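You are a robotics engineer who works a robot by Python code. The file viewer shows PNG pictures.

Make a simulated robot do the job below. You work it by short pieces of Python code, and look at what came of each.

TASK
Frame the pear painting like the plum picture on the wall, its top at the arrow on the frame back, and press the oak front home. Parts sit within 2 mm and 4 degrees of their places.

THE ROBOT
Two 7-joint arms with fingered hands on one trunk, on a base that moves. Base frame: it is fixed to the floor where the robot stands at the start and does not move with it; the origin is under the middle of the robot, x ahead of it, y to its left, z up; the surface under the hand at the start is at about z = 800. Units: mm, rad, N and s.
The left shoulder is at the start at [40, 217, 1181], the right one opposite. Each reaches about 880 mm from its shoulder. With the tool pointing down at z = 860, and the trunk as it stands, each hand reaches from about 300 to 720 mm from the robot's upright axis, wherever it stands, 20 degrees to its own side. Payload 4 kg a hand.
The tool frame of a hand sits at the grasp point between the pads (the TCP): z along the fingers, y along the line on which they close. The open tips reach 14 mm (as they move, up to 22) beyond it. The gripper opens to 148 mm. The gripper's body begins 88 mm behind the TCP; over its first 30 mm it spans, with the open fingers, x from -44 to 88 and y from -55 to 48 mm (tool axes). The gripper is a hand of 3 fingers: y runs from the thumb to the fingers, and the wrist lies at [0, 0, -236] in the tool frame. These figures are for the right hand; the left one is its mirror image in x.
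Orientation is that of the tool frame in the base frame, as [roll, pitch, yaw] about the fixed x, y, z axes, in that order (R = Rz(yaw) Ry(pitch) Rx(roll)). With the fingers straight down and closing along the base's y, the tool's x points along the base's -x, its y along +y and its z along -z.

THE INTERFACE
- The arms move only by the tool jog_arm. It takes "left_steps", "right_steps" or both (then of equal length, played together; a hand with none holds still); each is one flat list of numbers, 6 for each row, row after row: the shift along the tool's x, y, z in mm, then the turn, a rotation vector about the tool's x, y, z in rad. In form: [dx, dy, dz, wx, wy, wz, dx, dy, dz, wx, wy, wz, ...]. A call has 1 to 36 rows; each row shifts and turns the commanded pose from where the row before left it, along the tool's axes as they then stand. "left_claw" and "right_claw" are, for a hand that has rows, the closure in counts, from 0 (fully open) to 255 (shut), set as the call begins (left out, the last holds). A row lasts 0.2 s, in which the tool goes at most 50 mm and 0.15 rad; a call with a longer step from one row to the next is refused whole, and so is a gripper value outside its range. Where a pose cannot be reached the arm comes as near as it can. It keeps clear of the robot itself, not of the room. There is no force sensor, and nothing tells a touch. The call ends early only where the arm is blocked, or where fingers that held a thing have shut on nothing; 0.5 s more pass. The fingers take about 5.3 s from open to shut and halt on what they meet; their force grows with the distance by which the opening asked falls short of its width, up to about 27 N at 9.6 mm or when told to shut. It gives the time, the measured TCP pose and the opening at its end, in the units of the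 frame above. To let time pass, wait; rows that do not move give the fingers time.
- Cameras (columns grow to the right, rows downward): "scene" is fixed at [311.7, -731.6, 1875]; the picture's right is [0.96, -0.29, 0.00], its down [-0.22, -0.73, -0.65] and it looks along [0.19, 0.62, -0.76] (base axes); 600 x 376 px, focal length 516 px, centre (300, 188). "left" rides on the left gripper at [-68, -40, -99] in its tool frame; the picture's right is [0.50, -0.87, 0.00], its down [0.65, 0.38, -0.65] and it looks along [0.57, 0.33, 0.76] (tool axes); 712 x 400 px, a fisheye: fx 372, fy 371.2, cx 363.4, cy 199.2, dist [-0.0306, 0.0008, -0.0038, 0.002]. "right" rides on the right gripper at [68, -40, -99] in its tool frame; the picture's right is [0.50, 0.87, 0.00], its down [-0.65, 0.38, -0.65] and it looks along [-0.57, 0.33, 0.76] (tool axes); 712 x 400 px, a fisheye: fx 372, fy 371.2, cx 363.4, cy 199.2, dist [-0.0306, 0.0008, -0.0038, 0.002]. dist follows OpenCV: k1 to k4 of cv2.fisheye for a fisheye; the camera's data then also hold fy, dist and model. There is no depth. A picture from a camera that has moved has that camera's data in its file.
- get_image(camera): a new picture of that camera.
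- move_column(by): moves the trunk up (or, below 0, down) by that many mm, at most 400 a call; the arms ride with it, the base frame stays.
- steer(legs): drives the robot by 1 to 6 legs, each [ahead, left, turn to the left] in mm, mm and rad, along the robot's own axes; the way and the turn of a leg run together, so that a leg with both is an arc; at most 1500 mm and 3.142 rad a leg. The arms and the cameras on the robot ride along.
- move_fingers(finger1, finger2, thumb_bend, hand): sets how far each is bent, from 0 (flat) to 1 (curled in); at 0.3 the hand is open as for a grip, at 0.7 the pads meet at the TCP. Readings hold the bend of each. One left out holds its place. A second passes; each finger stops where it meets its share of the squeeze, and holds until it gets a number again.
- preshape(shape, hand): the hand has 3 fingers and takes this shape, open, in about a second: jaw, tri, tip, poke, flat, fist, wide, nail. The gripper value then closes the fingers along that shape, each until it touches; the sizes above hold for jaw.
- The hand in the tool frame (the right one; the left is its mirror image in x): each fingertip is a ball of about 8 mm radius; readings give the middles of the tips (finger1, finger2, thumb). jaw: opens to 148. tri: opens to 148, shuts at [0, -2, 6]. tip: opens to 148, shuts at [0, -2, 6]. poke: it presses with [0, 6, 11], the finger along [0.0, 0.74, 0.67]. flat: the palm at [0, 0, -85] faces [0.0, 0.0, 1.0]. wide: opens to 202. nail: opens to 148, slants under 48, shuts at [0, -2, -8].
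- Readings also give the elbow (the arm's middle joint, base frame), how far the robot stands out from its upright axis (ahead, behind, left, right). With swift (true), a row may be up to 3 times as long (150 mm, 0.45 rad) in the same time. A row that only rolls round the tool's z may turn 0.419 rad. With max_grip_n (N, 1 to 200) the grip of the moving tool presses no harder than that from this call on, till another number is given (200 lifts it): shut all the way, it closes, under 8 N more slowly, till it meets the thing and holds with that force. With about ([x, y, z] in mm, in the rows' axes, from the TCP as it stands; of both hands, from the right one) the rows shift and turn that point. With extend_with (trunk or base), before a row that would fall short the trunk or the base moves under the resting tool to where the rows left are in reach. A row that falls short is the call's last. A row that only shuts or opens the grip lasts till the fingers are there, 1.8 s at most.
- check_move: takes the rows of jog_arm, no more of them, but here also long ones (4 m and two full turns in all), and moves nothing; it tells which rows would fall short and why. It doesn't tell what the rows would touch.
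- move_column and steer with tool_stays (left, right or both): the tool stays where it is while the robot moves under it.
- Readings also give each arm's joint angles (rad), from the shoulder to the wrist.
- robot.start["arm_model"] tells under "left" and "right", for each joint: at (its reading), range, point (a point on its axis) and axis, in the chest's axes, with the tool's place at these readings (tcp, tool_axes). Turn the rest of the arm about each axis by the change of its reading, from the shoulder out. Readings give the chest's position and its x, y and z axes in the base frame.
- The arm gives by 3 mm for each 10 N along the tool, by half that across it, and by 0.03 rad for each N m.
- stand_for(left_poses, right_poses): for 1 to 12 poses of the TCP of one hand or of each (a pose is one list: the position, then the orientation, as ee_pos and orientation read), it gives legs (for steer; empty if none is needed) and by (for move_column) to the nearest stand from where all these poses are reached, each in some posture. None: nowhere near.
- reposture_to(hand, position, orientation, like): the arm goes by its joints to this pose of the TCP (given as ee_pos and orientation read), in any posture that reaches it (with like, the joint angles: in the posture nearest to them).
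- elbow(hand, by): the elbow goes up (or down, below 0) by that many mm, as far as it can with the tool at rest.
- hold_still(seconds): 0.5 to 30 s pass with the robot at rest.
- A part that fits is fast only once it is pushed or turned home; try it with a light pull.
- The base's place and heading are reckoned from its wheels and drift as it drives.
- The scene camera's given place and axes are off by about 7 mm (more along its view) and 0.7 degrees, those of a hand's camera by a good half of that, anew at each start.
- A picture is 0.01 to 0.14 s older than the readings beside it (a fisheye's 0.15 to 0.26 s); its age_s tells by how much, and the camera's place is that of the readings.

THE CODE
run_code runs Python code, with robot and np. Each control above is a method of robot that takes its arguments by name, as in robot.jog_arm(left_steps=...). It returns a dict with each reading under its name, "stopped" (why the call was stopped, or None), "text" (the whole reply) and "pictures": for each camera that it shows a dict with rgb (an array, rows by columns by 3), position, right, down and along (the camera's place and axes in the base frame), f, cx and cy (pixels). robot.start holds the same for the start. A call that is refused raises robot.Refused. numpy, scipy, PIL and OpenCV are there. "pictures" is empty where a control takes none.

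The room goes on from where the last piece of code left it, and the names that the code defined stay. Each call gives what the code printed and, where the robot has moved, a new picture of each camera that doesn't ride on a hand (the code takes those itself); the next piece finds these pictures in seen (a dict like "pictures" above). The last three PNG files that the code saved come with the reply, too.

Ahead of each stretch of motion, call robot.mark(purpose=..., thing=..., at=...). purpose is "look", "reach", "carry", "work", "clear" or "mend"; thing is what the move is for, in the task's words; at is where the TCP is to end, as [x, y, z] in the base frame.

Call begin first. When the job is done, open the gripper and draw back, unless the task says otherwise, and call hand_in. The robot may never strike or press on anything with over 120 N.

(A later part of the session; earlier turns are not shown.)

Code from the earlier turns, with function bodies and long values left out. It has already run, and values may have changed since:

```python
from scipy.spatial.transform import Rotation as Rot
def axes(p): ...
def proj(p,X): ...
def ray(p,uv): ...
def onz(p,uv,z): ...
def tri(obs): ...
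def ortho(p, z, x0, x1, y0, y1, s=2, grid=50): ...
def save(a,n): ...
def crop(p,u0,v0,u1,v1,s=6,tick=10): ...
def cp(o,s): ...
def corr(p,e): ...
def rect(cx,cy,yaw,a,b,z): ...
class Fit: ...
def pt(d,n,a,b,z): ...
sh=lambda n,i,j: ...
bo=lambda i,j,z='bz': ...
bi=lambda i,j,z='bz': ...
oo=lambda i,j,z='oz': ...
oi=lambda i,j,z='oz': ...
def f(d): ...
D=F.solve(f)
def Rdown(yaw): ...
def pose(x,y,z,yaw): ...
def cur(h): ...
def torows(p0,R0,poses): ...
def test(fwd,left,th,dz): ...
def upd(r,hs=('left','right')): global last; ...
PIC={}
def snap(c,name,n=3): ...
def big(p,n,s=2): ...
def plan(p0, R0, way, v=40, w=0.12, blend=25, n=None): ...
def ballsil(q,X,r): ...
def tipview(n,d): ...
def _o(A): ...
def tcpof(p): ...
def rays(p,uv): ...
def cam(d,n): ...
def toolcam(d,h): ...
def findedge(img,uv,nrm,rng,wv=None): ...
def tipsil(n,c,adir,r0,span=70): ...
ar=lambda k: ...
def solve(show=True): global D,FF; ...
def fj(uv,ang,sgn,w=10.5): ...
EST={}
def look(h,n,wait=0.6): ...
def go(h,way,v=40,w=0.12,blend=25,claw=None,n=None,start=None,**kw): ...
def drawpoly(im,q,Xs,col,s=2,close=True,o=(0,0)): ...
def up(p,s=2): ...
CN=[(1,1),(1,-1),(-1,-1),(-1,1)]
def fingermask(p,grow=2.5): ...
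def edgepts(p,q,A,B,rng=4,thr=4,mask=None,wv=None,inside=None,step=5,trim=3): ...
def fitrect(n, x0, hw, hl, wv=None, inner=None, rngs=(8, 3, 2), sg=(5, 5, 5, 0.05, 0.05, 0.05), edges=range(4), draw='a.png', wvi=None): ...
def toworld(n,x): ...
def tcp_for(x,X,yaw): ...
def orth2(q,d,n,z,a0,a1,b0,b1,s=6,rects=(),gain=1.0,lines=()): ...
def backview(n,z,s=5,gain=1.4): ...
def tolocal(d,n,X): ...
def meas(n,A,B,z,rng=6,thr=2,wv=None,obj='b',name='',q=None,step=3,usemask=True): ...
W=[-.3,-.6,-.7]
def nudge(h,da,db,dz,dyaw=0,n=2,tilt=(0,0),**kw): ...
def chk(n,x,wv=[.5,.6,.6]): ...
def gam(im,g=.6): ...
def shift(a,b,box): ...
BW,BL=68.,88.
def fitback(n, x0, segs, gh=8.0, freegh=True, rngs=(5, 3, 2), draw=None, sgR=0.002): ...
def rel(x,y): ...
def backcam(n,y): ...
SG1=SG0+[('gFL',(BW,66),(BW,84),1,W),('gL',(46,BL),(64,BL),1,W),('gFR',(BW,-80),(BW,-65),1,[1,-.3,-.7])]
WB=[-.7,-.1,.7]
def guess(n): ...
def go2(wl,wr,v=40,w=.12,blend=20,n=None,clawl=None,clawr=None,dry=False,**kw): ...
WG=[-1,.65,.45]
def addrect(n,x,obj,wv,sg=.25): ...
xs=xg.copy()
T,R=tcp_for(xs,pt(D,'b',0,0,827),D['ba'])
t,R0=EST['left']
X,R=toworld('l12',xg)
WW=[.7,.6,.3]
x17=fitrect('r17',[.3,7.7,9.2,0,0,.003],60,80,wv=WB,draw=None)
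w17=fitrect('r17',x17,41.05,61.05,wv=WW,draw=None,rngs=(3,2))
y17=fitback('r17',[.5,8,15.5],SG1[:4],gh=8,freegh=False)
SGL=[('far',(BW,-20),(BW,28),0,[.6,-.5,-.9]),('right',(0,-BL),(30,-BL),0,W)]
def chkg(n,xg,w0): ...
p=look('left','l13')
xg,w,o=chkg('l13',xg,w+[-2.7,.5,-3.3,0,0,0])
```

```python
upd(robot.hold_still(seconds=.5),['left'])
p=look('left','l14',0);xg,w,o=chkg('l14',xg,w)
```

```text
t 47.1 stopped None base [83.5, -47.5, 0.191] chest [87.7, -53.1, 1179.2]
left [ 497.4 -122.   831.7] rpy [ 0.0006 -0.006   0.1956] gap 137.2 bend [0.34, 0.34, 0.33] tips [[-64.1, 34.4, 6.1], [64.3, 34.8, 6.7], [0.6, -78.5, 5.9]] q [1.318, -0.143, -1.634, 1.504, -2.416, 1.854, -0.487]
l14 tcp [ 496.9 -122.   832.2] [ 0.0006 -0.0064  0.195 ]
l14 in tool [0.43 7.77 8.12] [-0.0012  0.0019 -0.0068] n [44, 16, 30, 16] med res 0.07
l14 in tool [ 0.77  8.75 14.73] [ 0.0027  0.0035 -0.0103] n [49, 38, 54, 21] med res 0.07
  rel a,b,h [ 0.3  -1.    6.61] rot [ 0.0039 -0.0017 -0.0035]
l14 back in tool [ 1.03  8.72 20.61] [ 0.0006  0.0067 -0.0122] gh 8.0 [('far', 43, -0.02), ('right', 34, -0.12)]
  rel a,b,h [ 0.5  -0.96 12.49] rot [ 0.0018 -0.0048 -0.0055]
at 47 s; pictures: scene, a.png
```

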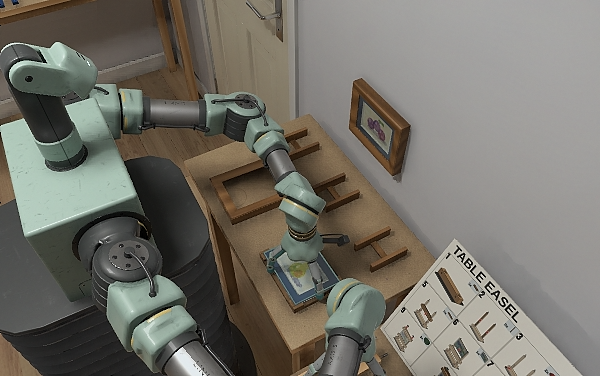

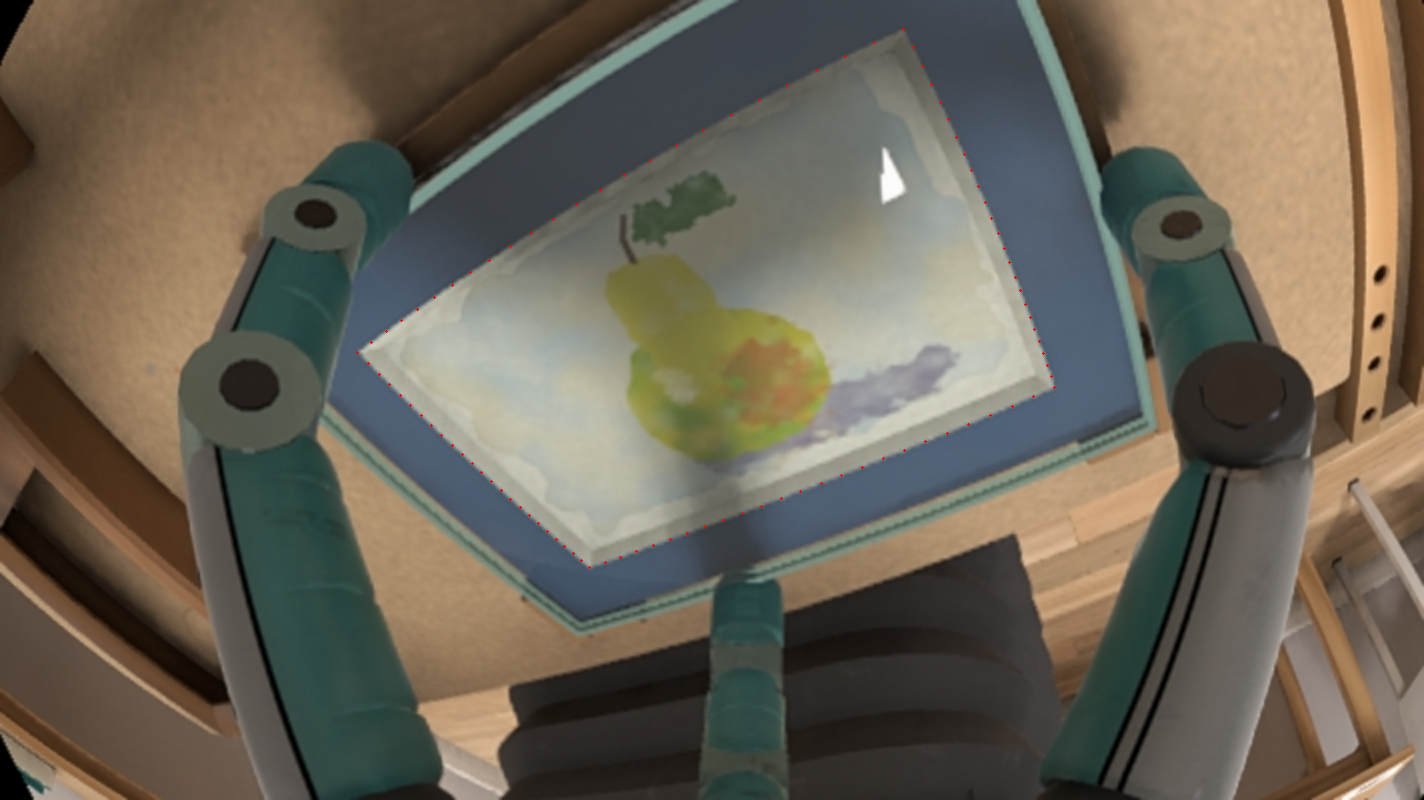

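```python
def go(h,way,v=40,w=0.12,blend=25,claw=None,n=None,start=None,pad=0,**kw):
    p0,R0=start or EST[h]
    rows=torows(p0,R0,plan(p0,R0,way,v,w,blend,n))+[0.]*6*pad
    c=robot.check_move(**{h+'_steps':rows})
    if not c['text'].startswith('every row'): raise RuntimeError('NOT MOVED '+c['text'])
    a={h+'_steps':rows}
    if claw is not None: a[h+'_claw']=claw
    r=upd(robot.jog_arm(**a,**kw),[h]); EST[h]=(np.asarray(way[-1][0],float),way[-1][1])
    p,R=cur(h); print('err',(p-way[-1][0]).round(1),(R*way[-1][1].inv()).as_rotvec().round(4)); return r
t,R=EST['left'];Rb_=Rot.from_euler('z',D['ba']);R1_=Rot.from_euler('z',.002)*R
go('left',[(t+Rb_.apply([-.3,.85,-.4]),R1_),(t+Rb_.apply([-.3,.85,-3.4]),R1_)],n=3,blend=.3,pad=2)
p=look('left','l15',.3);xg,w,o=chkg('l15',xg,w+[-.3,-.8,-3.3,0,0,0])
save(crop(look('right','r20',0),340,230,600,400,s=6),'c.png')
```

```text
t 48.1 stopped None base [83.5, -47.5, 0.191] chest [87.5, -53.0, 1179.2]
left [ 496.6 -123.1  830.6] rpy [ 0.0006 -0.006   0.1956] gap 137.7 bend [0.34, 0.34, 0.32] tips [[-64.1, 34.4, 6.1], [64.3, 34.8, 6.7], [0.6, -78.5, 5.9]] q [1.312, -0.141, -1.637, 1.503, -2.417, 1.847, -0.485]
err [ 0.1 -1.9  1.8] [-0.0001  0.0004 -0.0014]
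l15 tcp [ 497.7 -121.3  828.4] [ 0.0025 -0.0034  0.1971]
l15 in tool [0.43 7.7  8.12] [-0.0002  0.0051 -0.0067] n [44, 16, 30, 16] med res 0.05
l15 in tool [ 0.46  8.33 11.3 ] [ 0.0027  0.0026 -0.0096] n [50, 39, 55, 21] med res 0.08
  rel a,b,h [ 0.01 -0.63  3.18] rot [ 0.0029  0.0024 -0.0029]
l15 back in tool [ 0.74  8.34 17.19] [ 0.0026  0.0036 -0.0076] gh 8.0 [('far', 42, -0.06), ('right', 30, -0.12)]
  rel a,b,h [ 0.26 -0.66  9.07] rot [ 0.0028  0.0015 -0.0009]
r20 tcp [ 503.8 -385.8  880.4] [ 8.000e-04 -2.000e-04  6.574e-01]
at 48 s; pictures: scene, a.png, c.png
```

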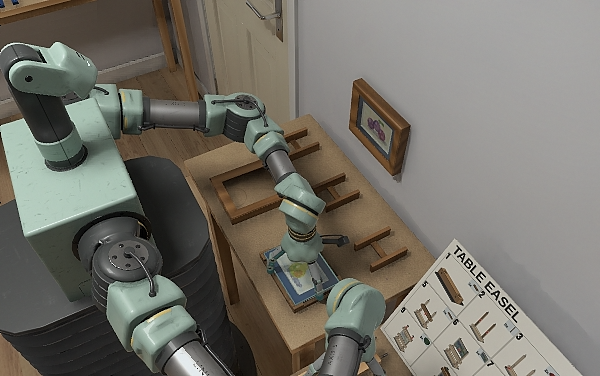

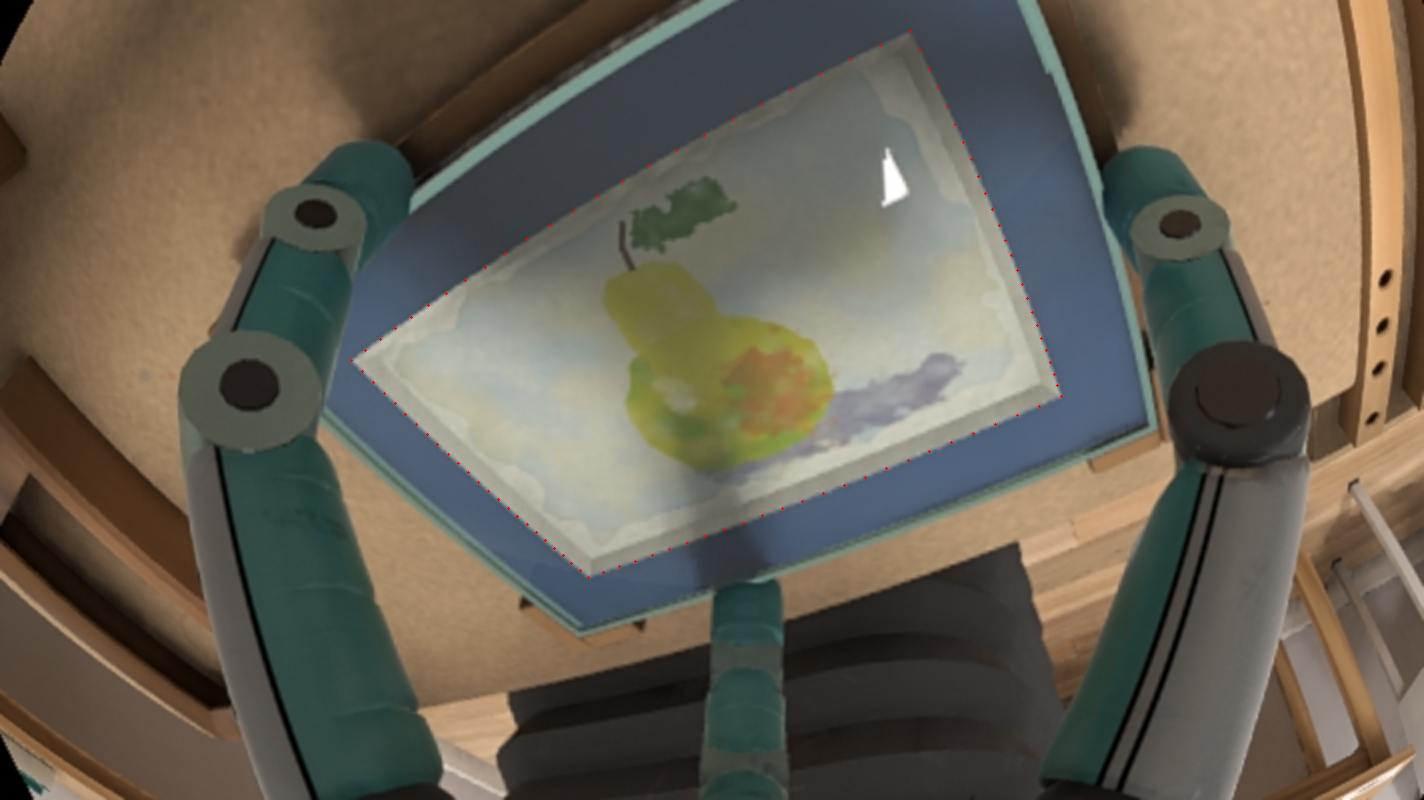

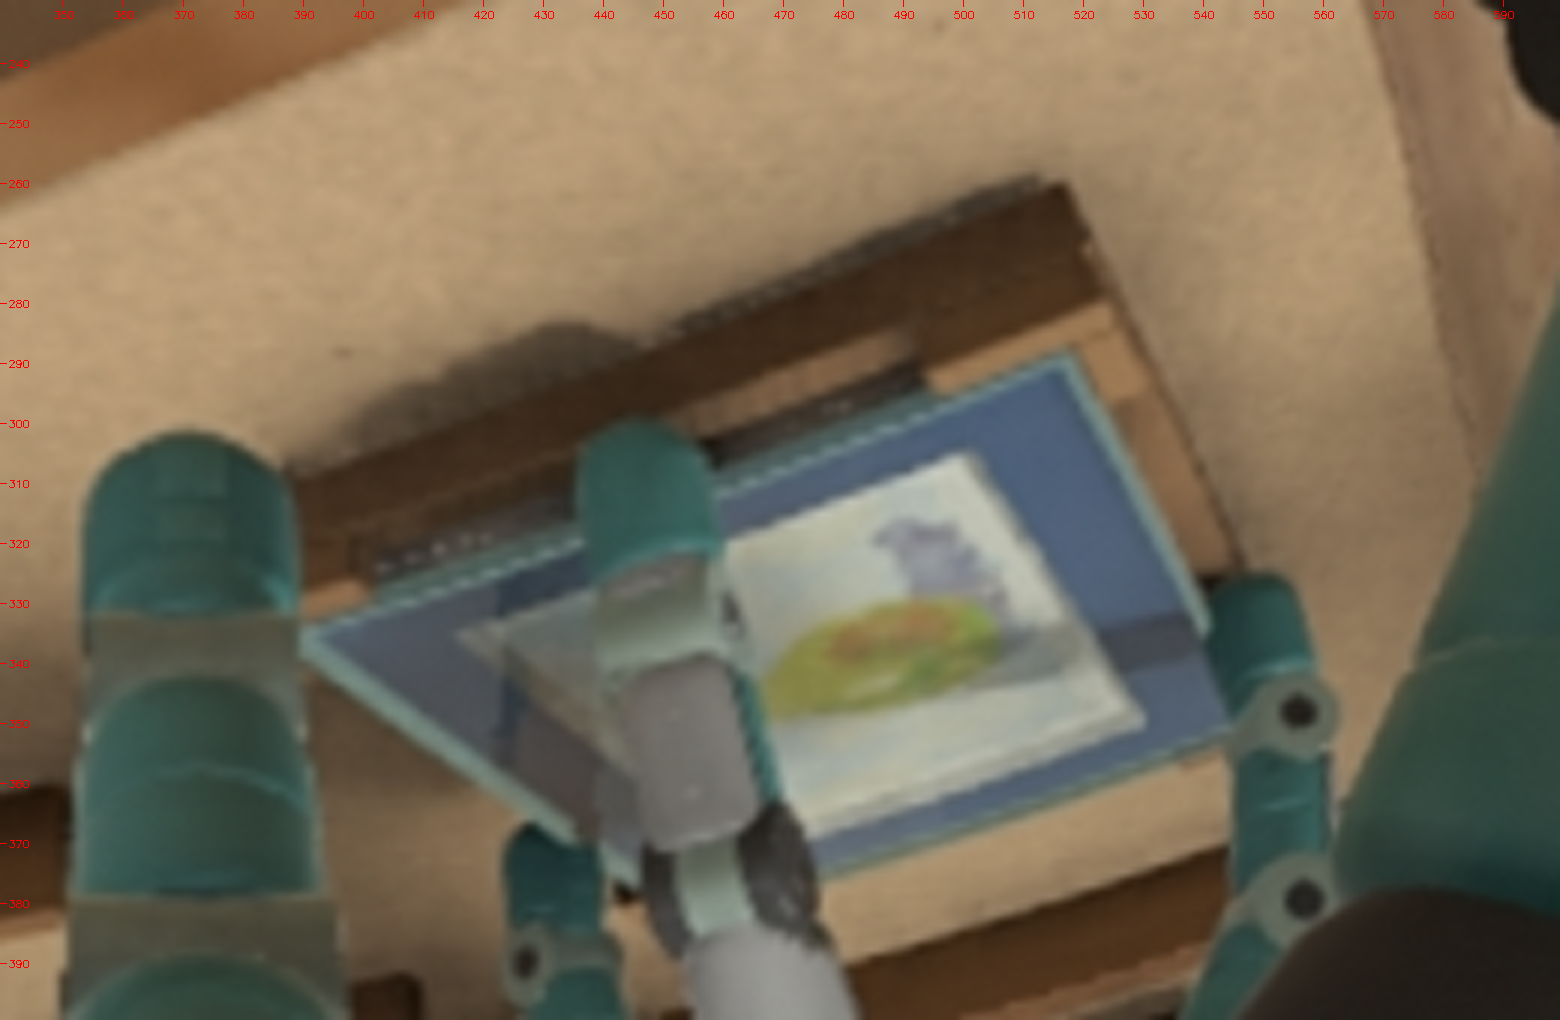

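```python
robot.mark(purpose='clear',thing='glass pane',at=cur('left')[0].tolist())
upd(robot.jog_arm(left_steps=[0]*6,left_claw=48),['left'])
p=look('left','l16',.3);xg,w,o=chkg('l16',xg,w)
def oakview(n,z,s=4,gain=1.3): return orth2(cam(D,n),D,'o',z,-115,115,-95,95,s,[(100,80,(0,255,255)),(73,53,(255,0,0))],gain)
save(np.vstack([np.hstack([oakview(n,825) for n in['l1','l8']]),np.hstack([oakview(n,825) for n in['r1','r2']])]),'b.png')
save(np.vstack([gam(crop(PIC['l11'],430,110,712,360,s=4),.7),gam(crop(PIC['r2'],430,0,712,200,s=4),.7)]),'c.png')
```

```text
t 49.7 stopped None base [83.5, -47.5, 0.191] chest [87.6, -53.1, 1179.2]
left [ 496.6 -123.2  830.2] rpy [ 0.0006 -0.006   0.1956] gap 162.9 bend [0.23, 0.23, 0.18] tips [[-77.9, 45.2, 0.9], [77.4, 44.4, 2.2], [0.2, -91.4, 1.0]] q [1.312, -0.141, -1.637, 1.503, -2.417, 1.847, -0.485]
l16 tcp [ 497.7 -121.4  827.9] [ 0.003  -0.0043  0.1966]
l16 in tool [0.42 7.95 7.73] [ 0.0015  0.0076 -0.0084] n [59, 38, 44, 27] med res 0.06
l16 in tool [ 0.43  8.53 10.86] [ 0.0026  0.0045 -0.0098] n [50, 39, 64, 31] med res 0.06
  rel a,b,h [-0.01 -0.59  3.13] rot [ 0.0011  0.0031 -0.0013]
l16 back in tool [ 0.75  8.21 16.64] [ 0.003   0.0044 -0.0115] gh 8.0 [('far', 33, 0.04), ('right', 36, -0.0)]
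  rel a,b,h [ 0.28 -0.29  8.91] rot [ 0.0015  0.0032 -0.003 ]
at 50 s; pictures: scene, a.png, b.png, c.png
```

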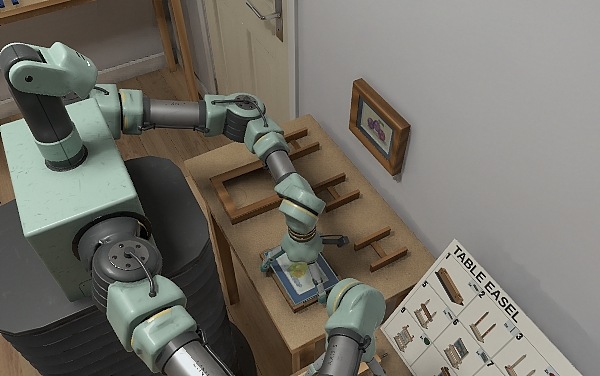

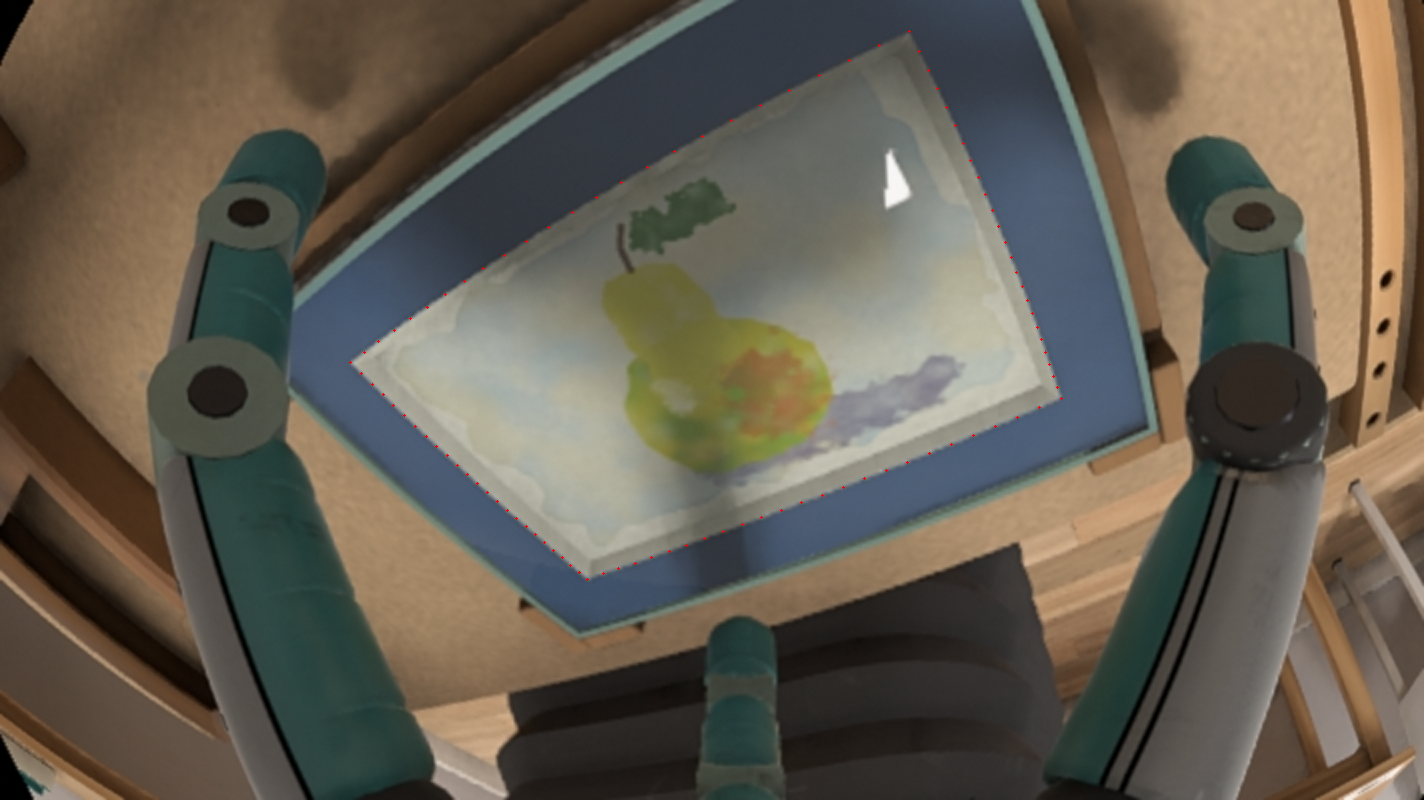

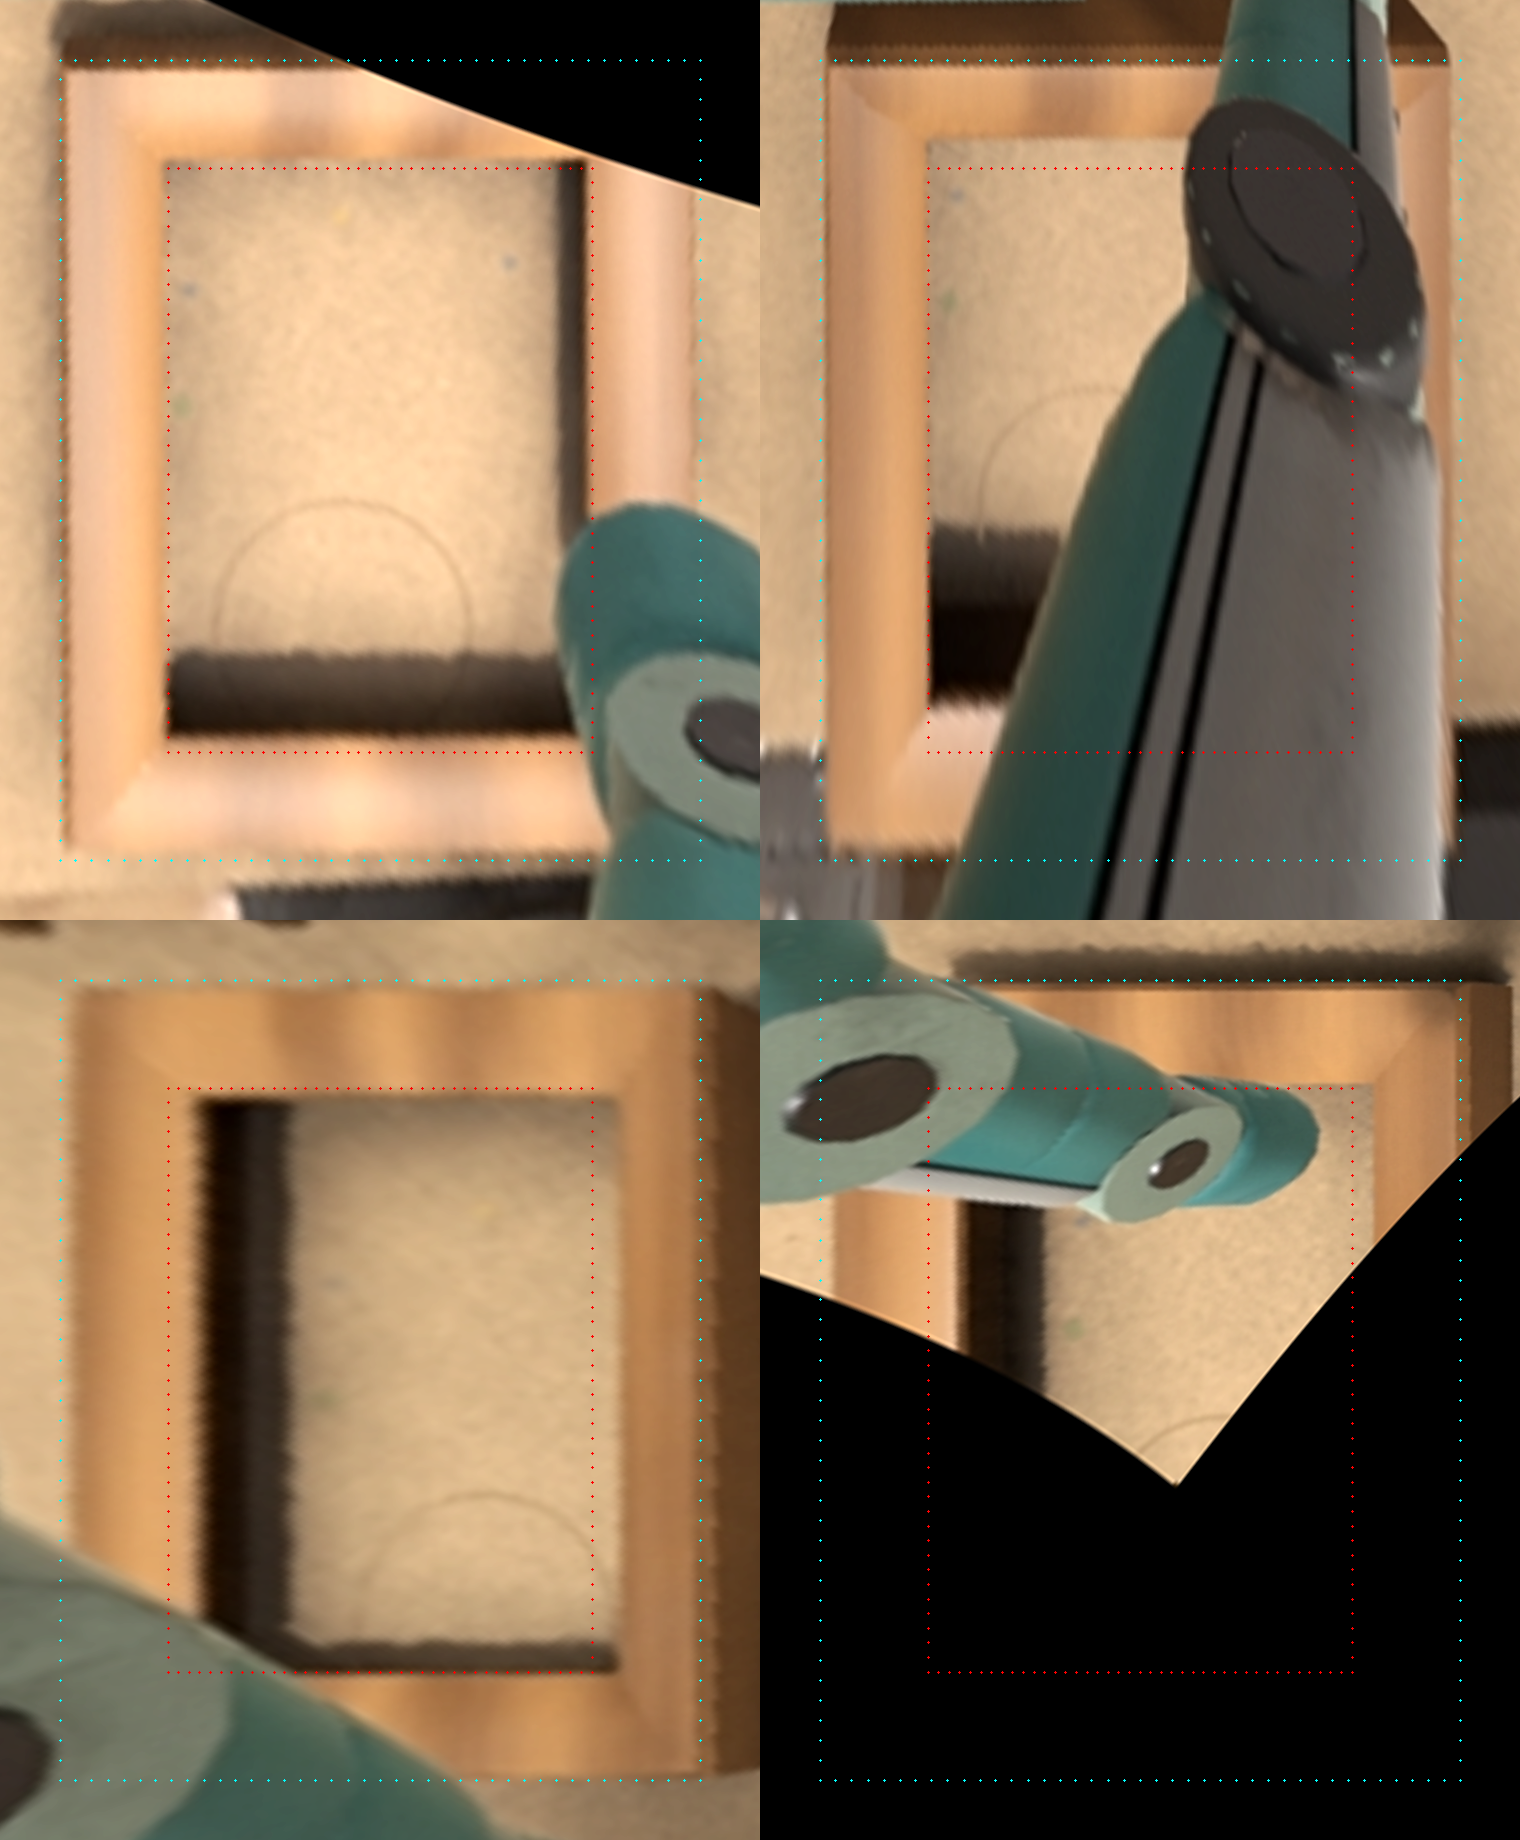

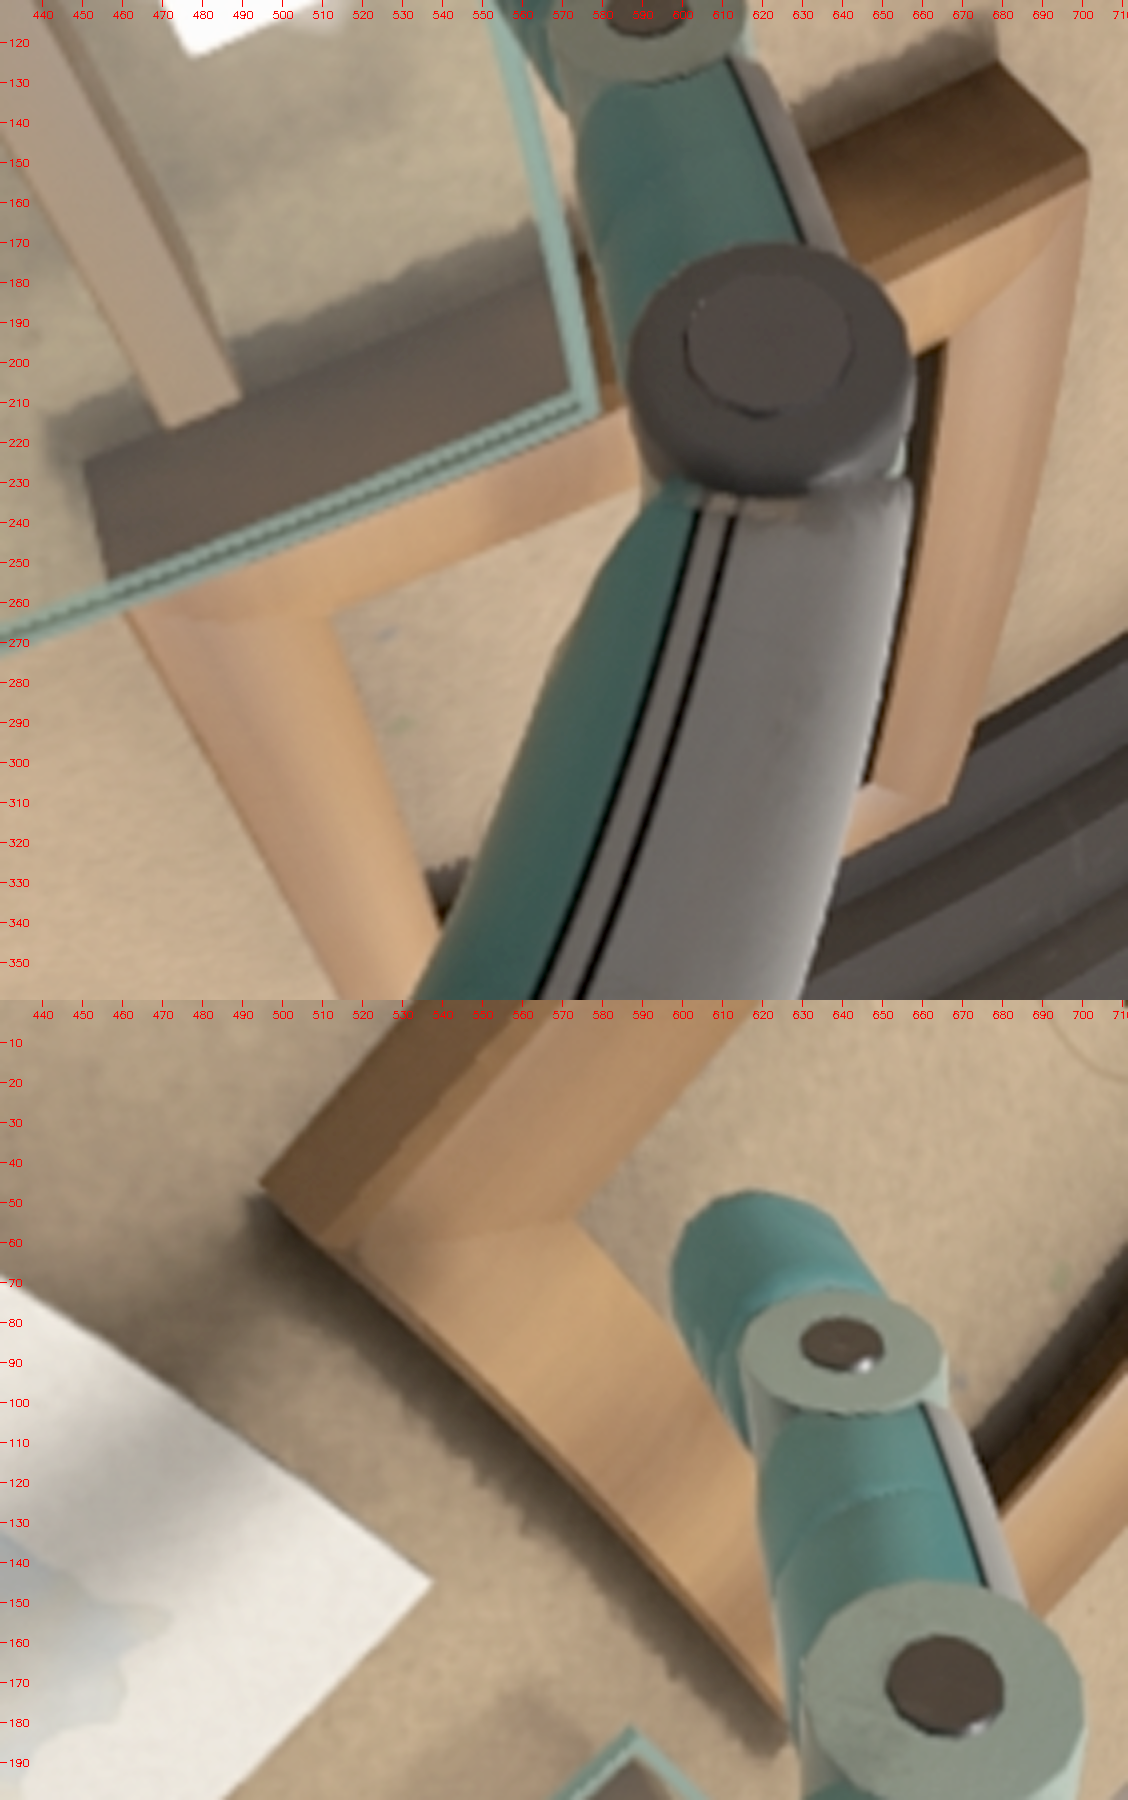

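```python
Ro=Rdown(D['oa']+np.pi/2);To=pt(D,'o',7,0,811)
robot.mark(purpose='reach',thing='oak front',at=To.tolist())
t,R=EST['left'];EST['left']=(np.array([497.2,-122,828.6]),R)
go('left',[(t+[-2,6,38],R),(To+[0,0,52],Ro),(To+[0,0,26],Ro)],v=36,w=.14,blend=14,claw=0,pad=1)
p=look('left','l17',.4);im=up(p);q=cam(D,'l17')
drawpoly(im,q,[pt(D,'o',a*98,b*78,825) for a,b in CN],(255,0,0));drawpoly(im,q,[oi(*c)(D) for c in CN],(0,0,255));save(im,'a.png')
```

```text
t 53.3 stopped None base [83.5, -47.5, 0.191] chest [85.9, -51.0, 1180.8]
left [460.2 172.7 836.9] rpy [0.0026 0.007  1.7406] gap 199.9 bend [0.04, 0.05, 0.0] tips [[-95.5, 54.7, -11.9], [94.5, 55.1, -11.9], [-0.3, -107.5, -13.2]] q [1.129, 0.656, -1.356, 2.058, -2.597, 2.054, 0.642]
err [-1.3  1.8 -0.1] [-0.0073  0.0014  0.0013]
l17 tcp [460.2 171.6 837.7] [0.0037 0.0052 1.7424]
at 53 s; pictures: scene, a.png
```

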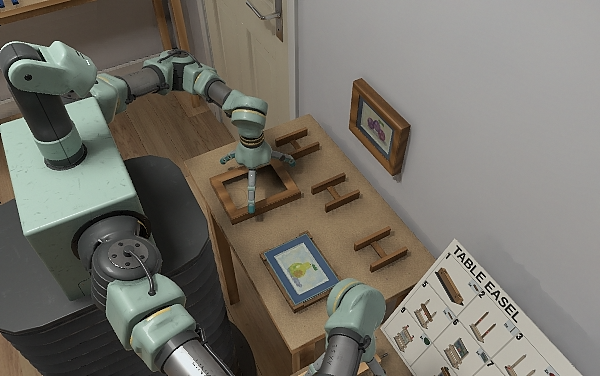

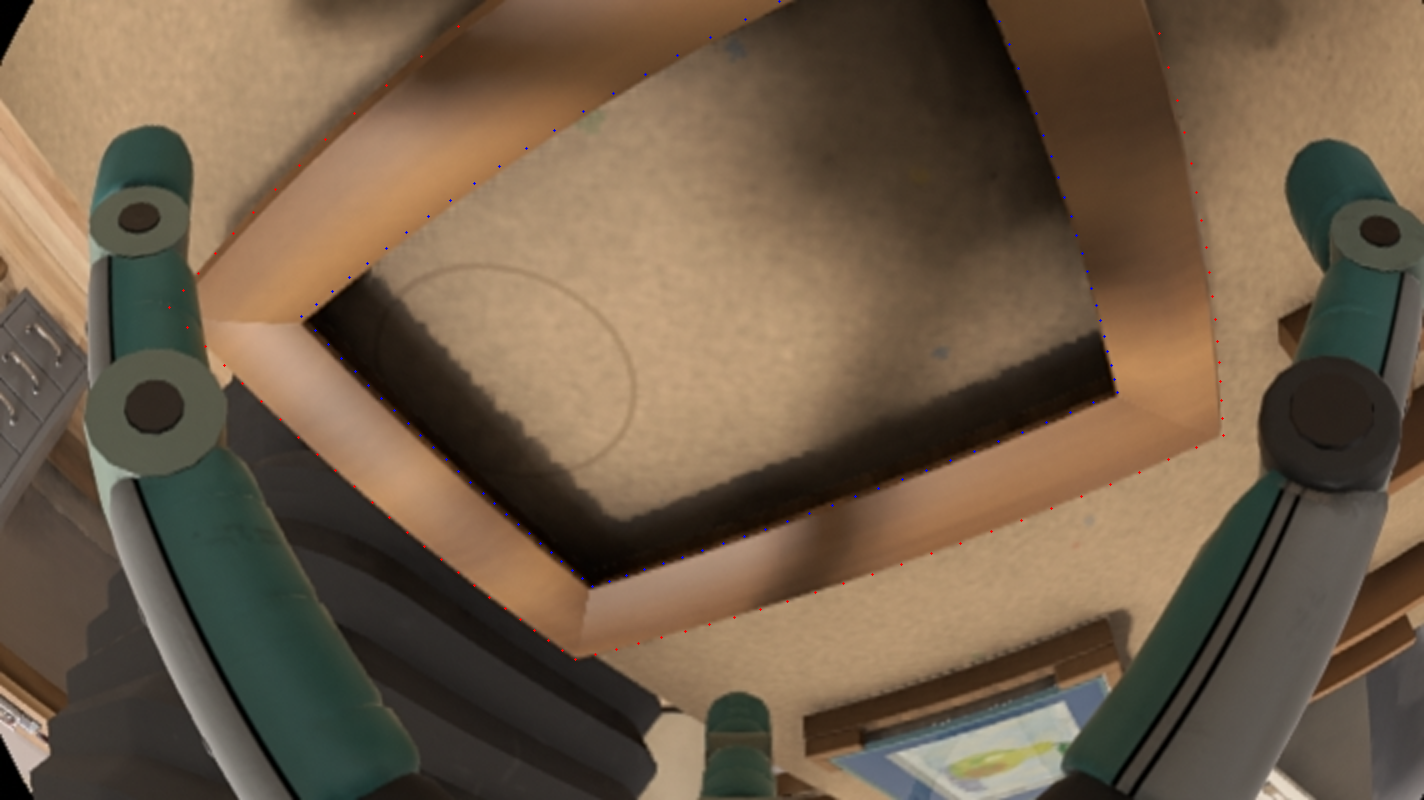

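```python
WI=[-1,.55,.45];WO=[1,-.6,-.5]
def gt(n,X):
    t,R=tcpof(PIC[n]);return np.r_[R.inv().apply(X-t),0,0,0]
for h in[53,53.5,54,54.5]:
    xi=fitrect('l17',gt('l17',pt(D,'o',0,0,819.3)),h,h+20,wv=WI,draw='a.png');X,R=toworld('l17',xi);print('  ',h,X.round(2),(R*Rdown(np.pi/2).inv()).as_euler('xyz').round(4))
for h in[77.5,78,78.5]:
    xo=fitrect('l17',gt('l17',pt(D,'o',0,0,825)),h,h+20,wv=WO,draw='b.png',rngs=(4,2,1.5));X,R=toworld('l17',xo);print('  ',h,X.round(2),(R*Rdown(np.pi/2).inv()).as_euler('xyz').round(4))
save(gam(np.clip(oakview('l17',800,s=6,gain=1).astype(float)*2.5,0,255),.6),'c.png')
```

```text
l17 in tool [ 0.75  6.61 17.79] [ 0.0189 -0.0122 -0.0017] n [52, 33, 45, 37] med res 0.33
   53 [453.72 169.63 819.93] [ 0.0071 -0.0152  0.1732]
l17 in tool [ 1.34  6.94 18.57] [ 0.0189 -0.0161 -0.0017] n [52, 33, 45, 36] med res 0.31
   53.5 [453.49 168.98 819.16] [ 0.0109 -0.0152  0.1732]
l17 in tool [ 1.97  7.26 19.44] [ 0.0183 -0.0186 -0.0015] n [52, 33, 45, 37] med res 0.34
   54 [453.29 168.3  818.3 ] [ 0.0135 -0.0147  0.173 ]
l17 in tool [ 2.59  7.58 20.28] [ 0.018  -0.0215 -0.0016] n [51, 33, 45, 36] med res 0.35
   54.5 [453.08 167.63 817.46] [ 0.0163 -0.0144  0.1731]
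l17 in tool [-0.4   6.74 12.62] [ 0.009   0.0057 -0.0019] n [47, 9, 36, 37] med res 0.19
   77.5 [453.41 170.76 825.11] [-0.0108 -0.0053  0.1736]
l17 in tool [ 0.09  6.94 13.2 ] [ 0.0086  0.0041 -0.0017] n [48, 10, 36, 37] med res 0.15
   78 [453.29 170.25 824.52] [-0.0092 -0.0049  0.1733]
l17 in tool [ 0.58  7.14 13.79] [ 0.008   0.0025 -0.0013] n [47, 10, 36, 37] med res 0.12
   78.5 [453.18 169.73 823.94] [-0.0077 -0.0043  0.1729]
at 53 s; pictures: a.png, b.png, c.png
```

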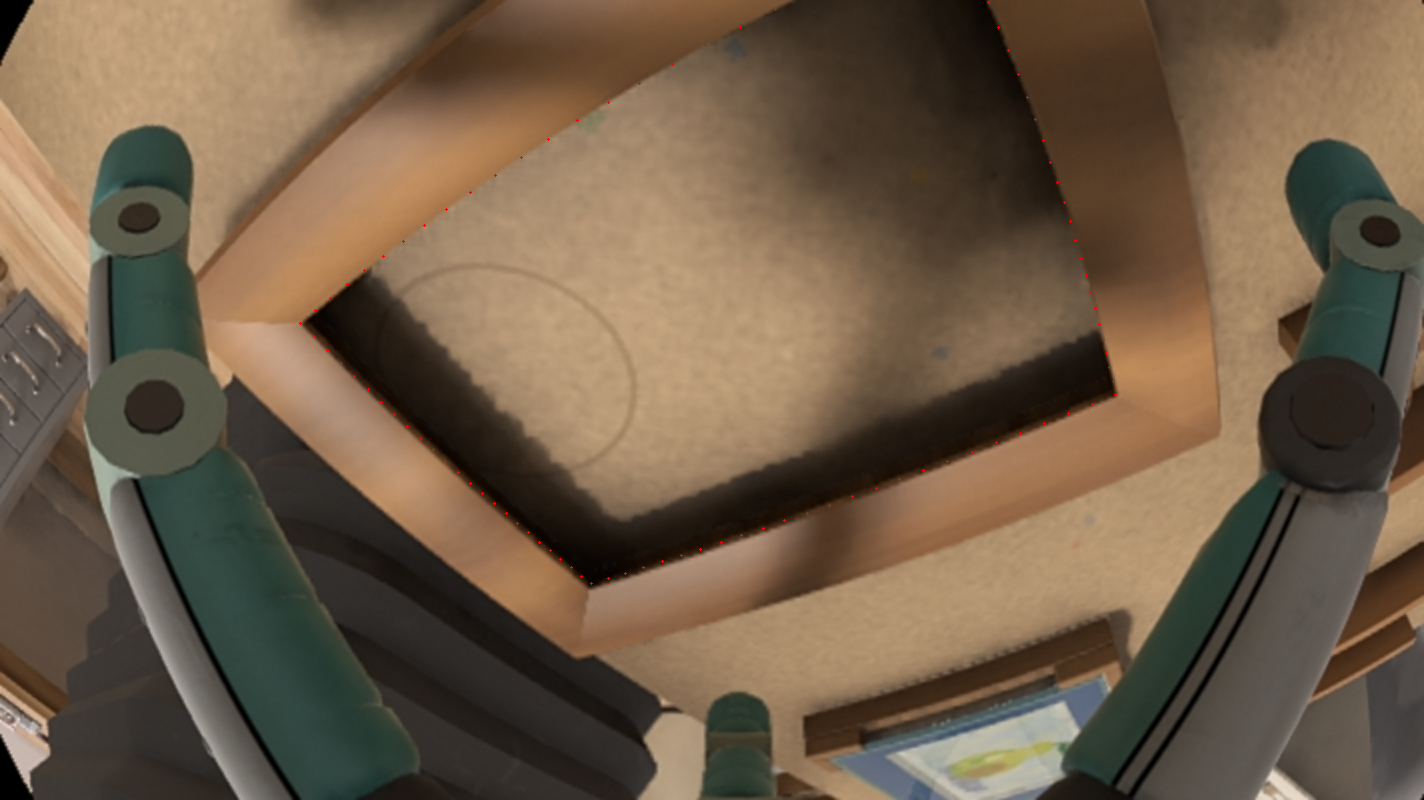

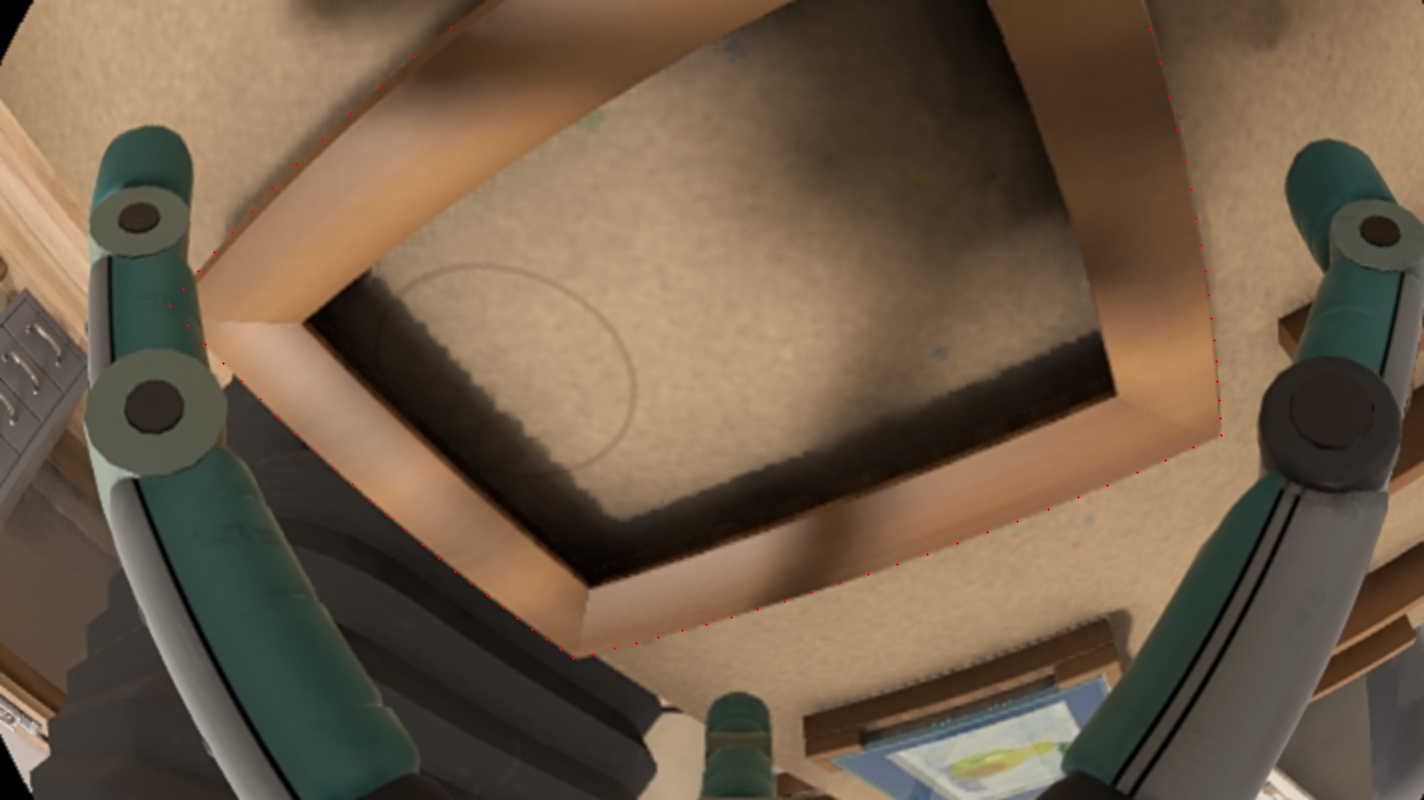

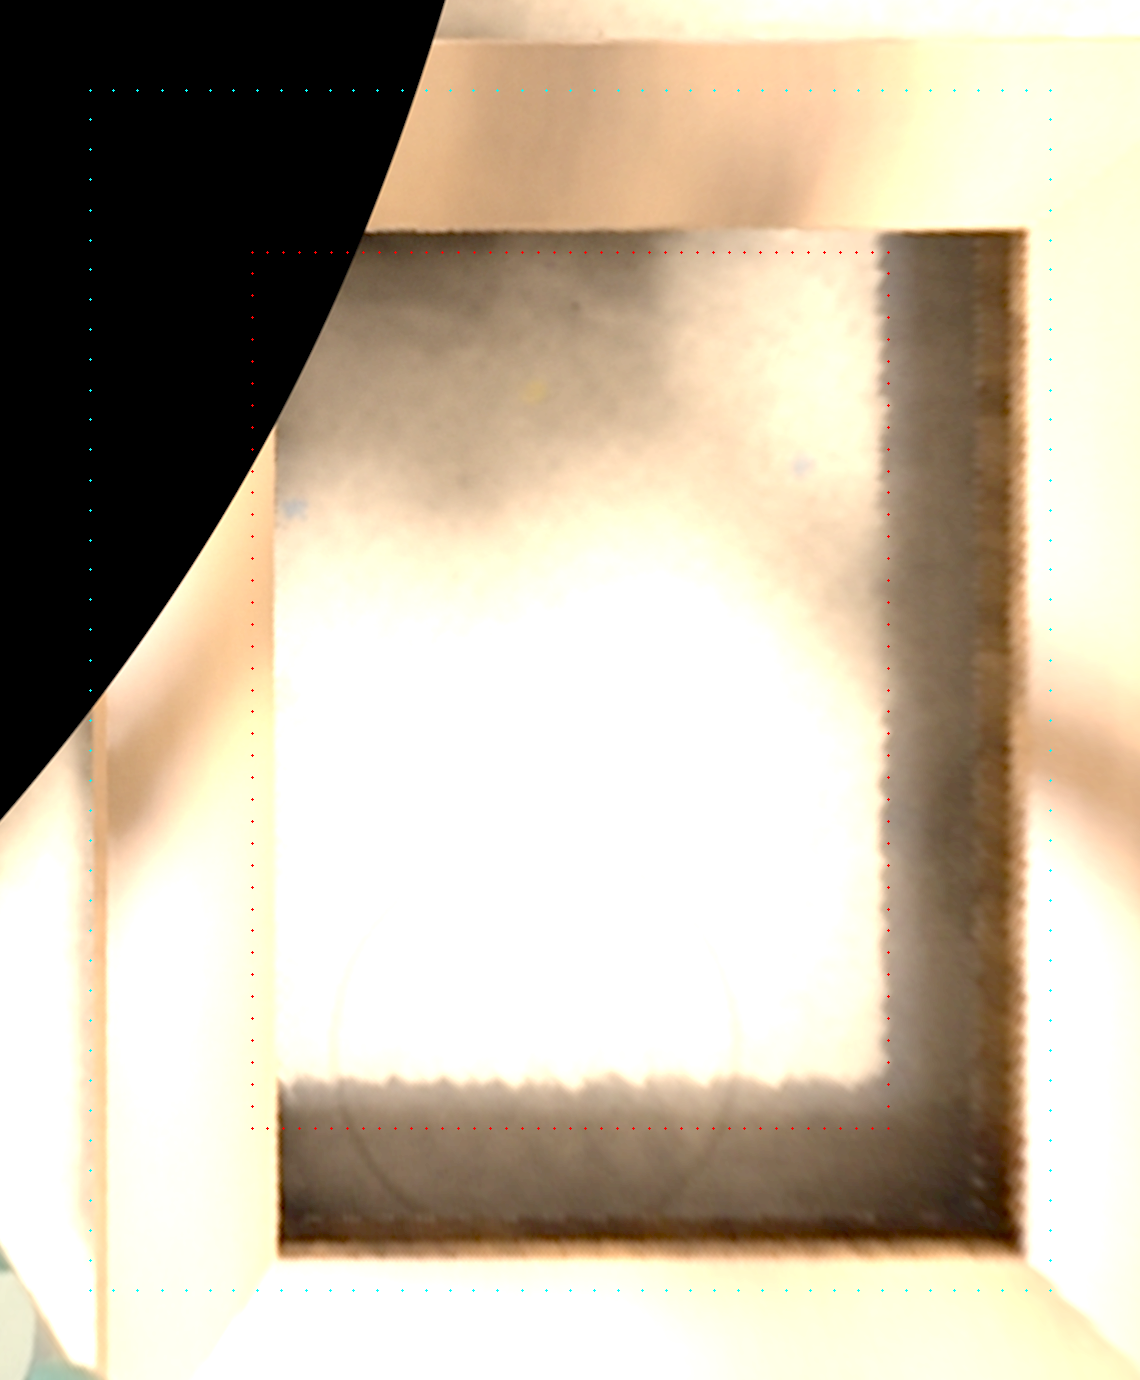

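```python
Ro=Rdown(0.173+np.pi/2);To=np.array([453.5,169.8,811.5])+Rot.from_euler('z',.173).apply([6.5,0,0])
go('left',[(To,Ro)],n=3,pad=1)
p=look('left','l18',.4)
xo=fitrect('l18',gt('l18',np.array([453.5,169.8,824.6])),78,98,wv=WO,draw='a.png',rngs=(5,2,1.5));X,R=toworld('l18',xo);print(X.round(2),(R*Rdown(np.pi/2).inv()).as_euler('xyz').round(4))
```

```text
t 54.3 stopped None base [83.5, -47.5, 0.191] chest [85.9, -51.1, 1180.8]
left [461.2 172.  809.1] rpy [ 6.0000e-04 -2.0000e-03  1.7396e+00] gap 199.9 bend [0.04, 0.05, 0.0] tips [[-95.5, 54.7, -11.9], [94.5, 55.1, -11.9], [-0.3, -107.5, -13.2]] q [1.084, 0.644, -1.382, 2.025, -2.637, 2.007, 0.648]
err [ 1.3  1.1 -2.4] [ 0.0019  0.0009 -0.0042]
l18 tcp [460.9 171.  810.3] [ 5.0000e-04 -5.5000e-03  1.7399e+00]
l18 in tool [ -0.12   7.17 -14.11] [ 0.0046  0.0109 -0.0071] n [36, 1, 22, 22] med res 0.11
[453.83 169.79 824.46] [-0.0054 -0.0041  0.1762]
at 54 s; pictures: scene, a.png
```

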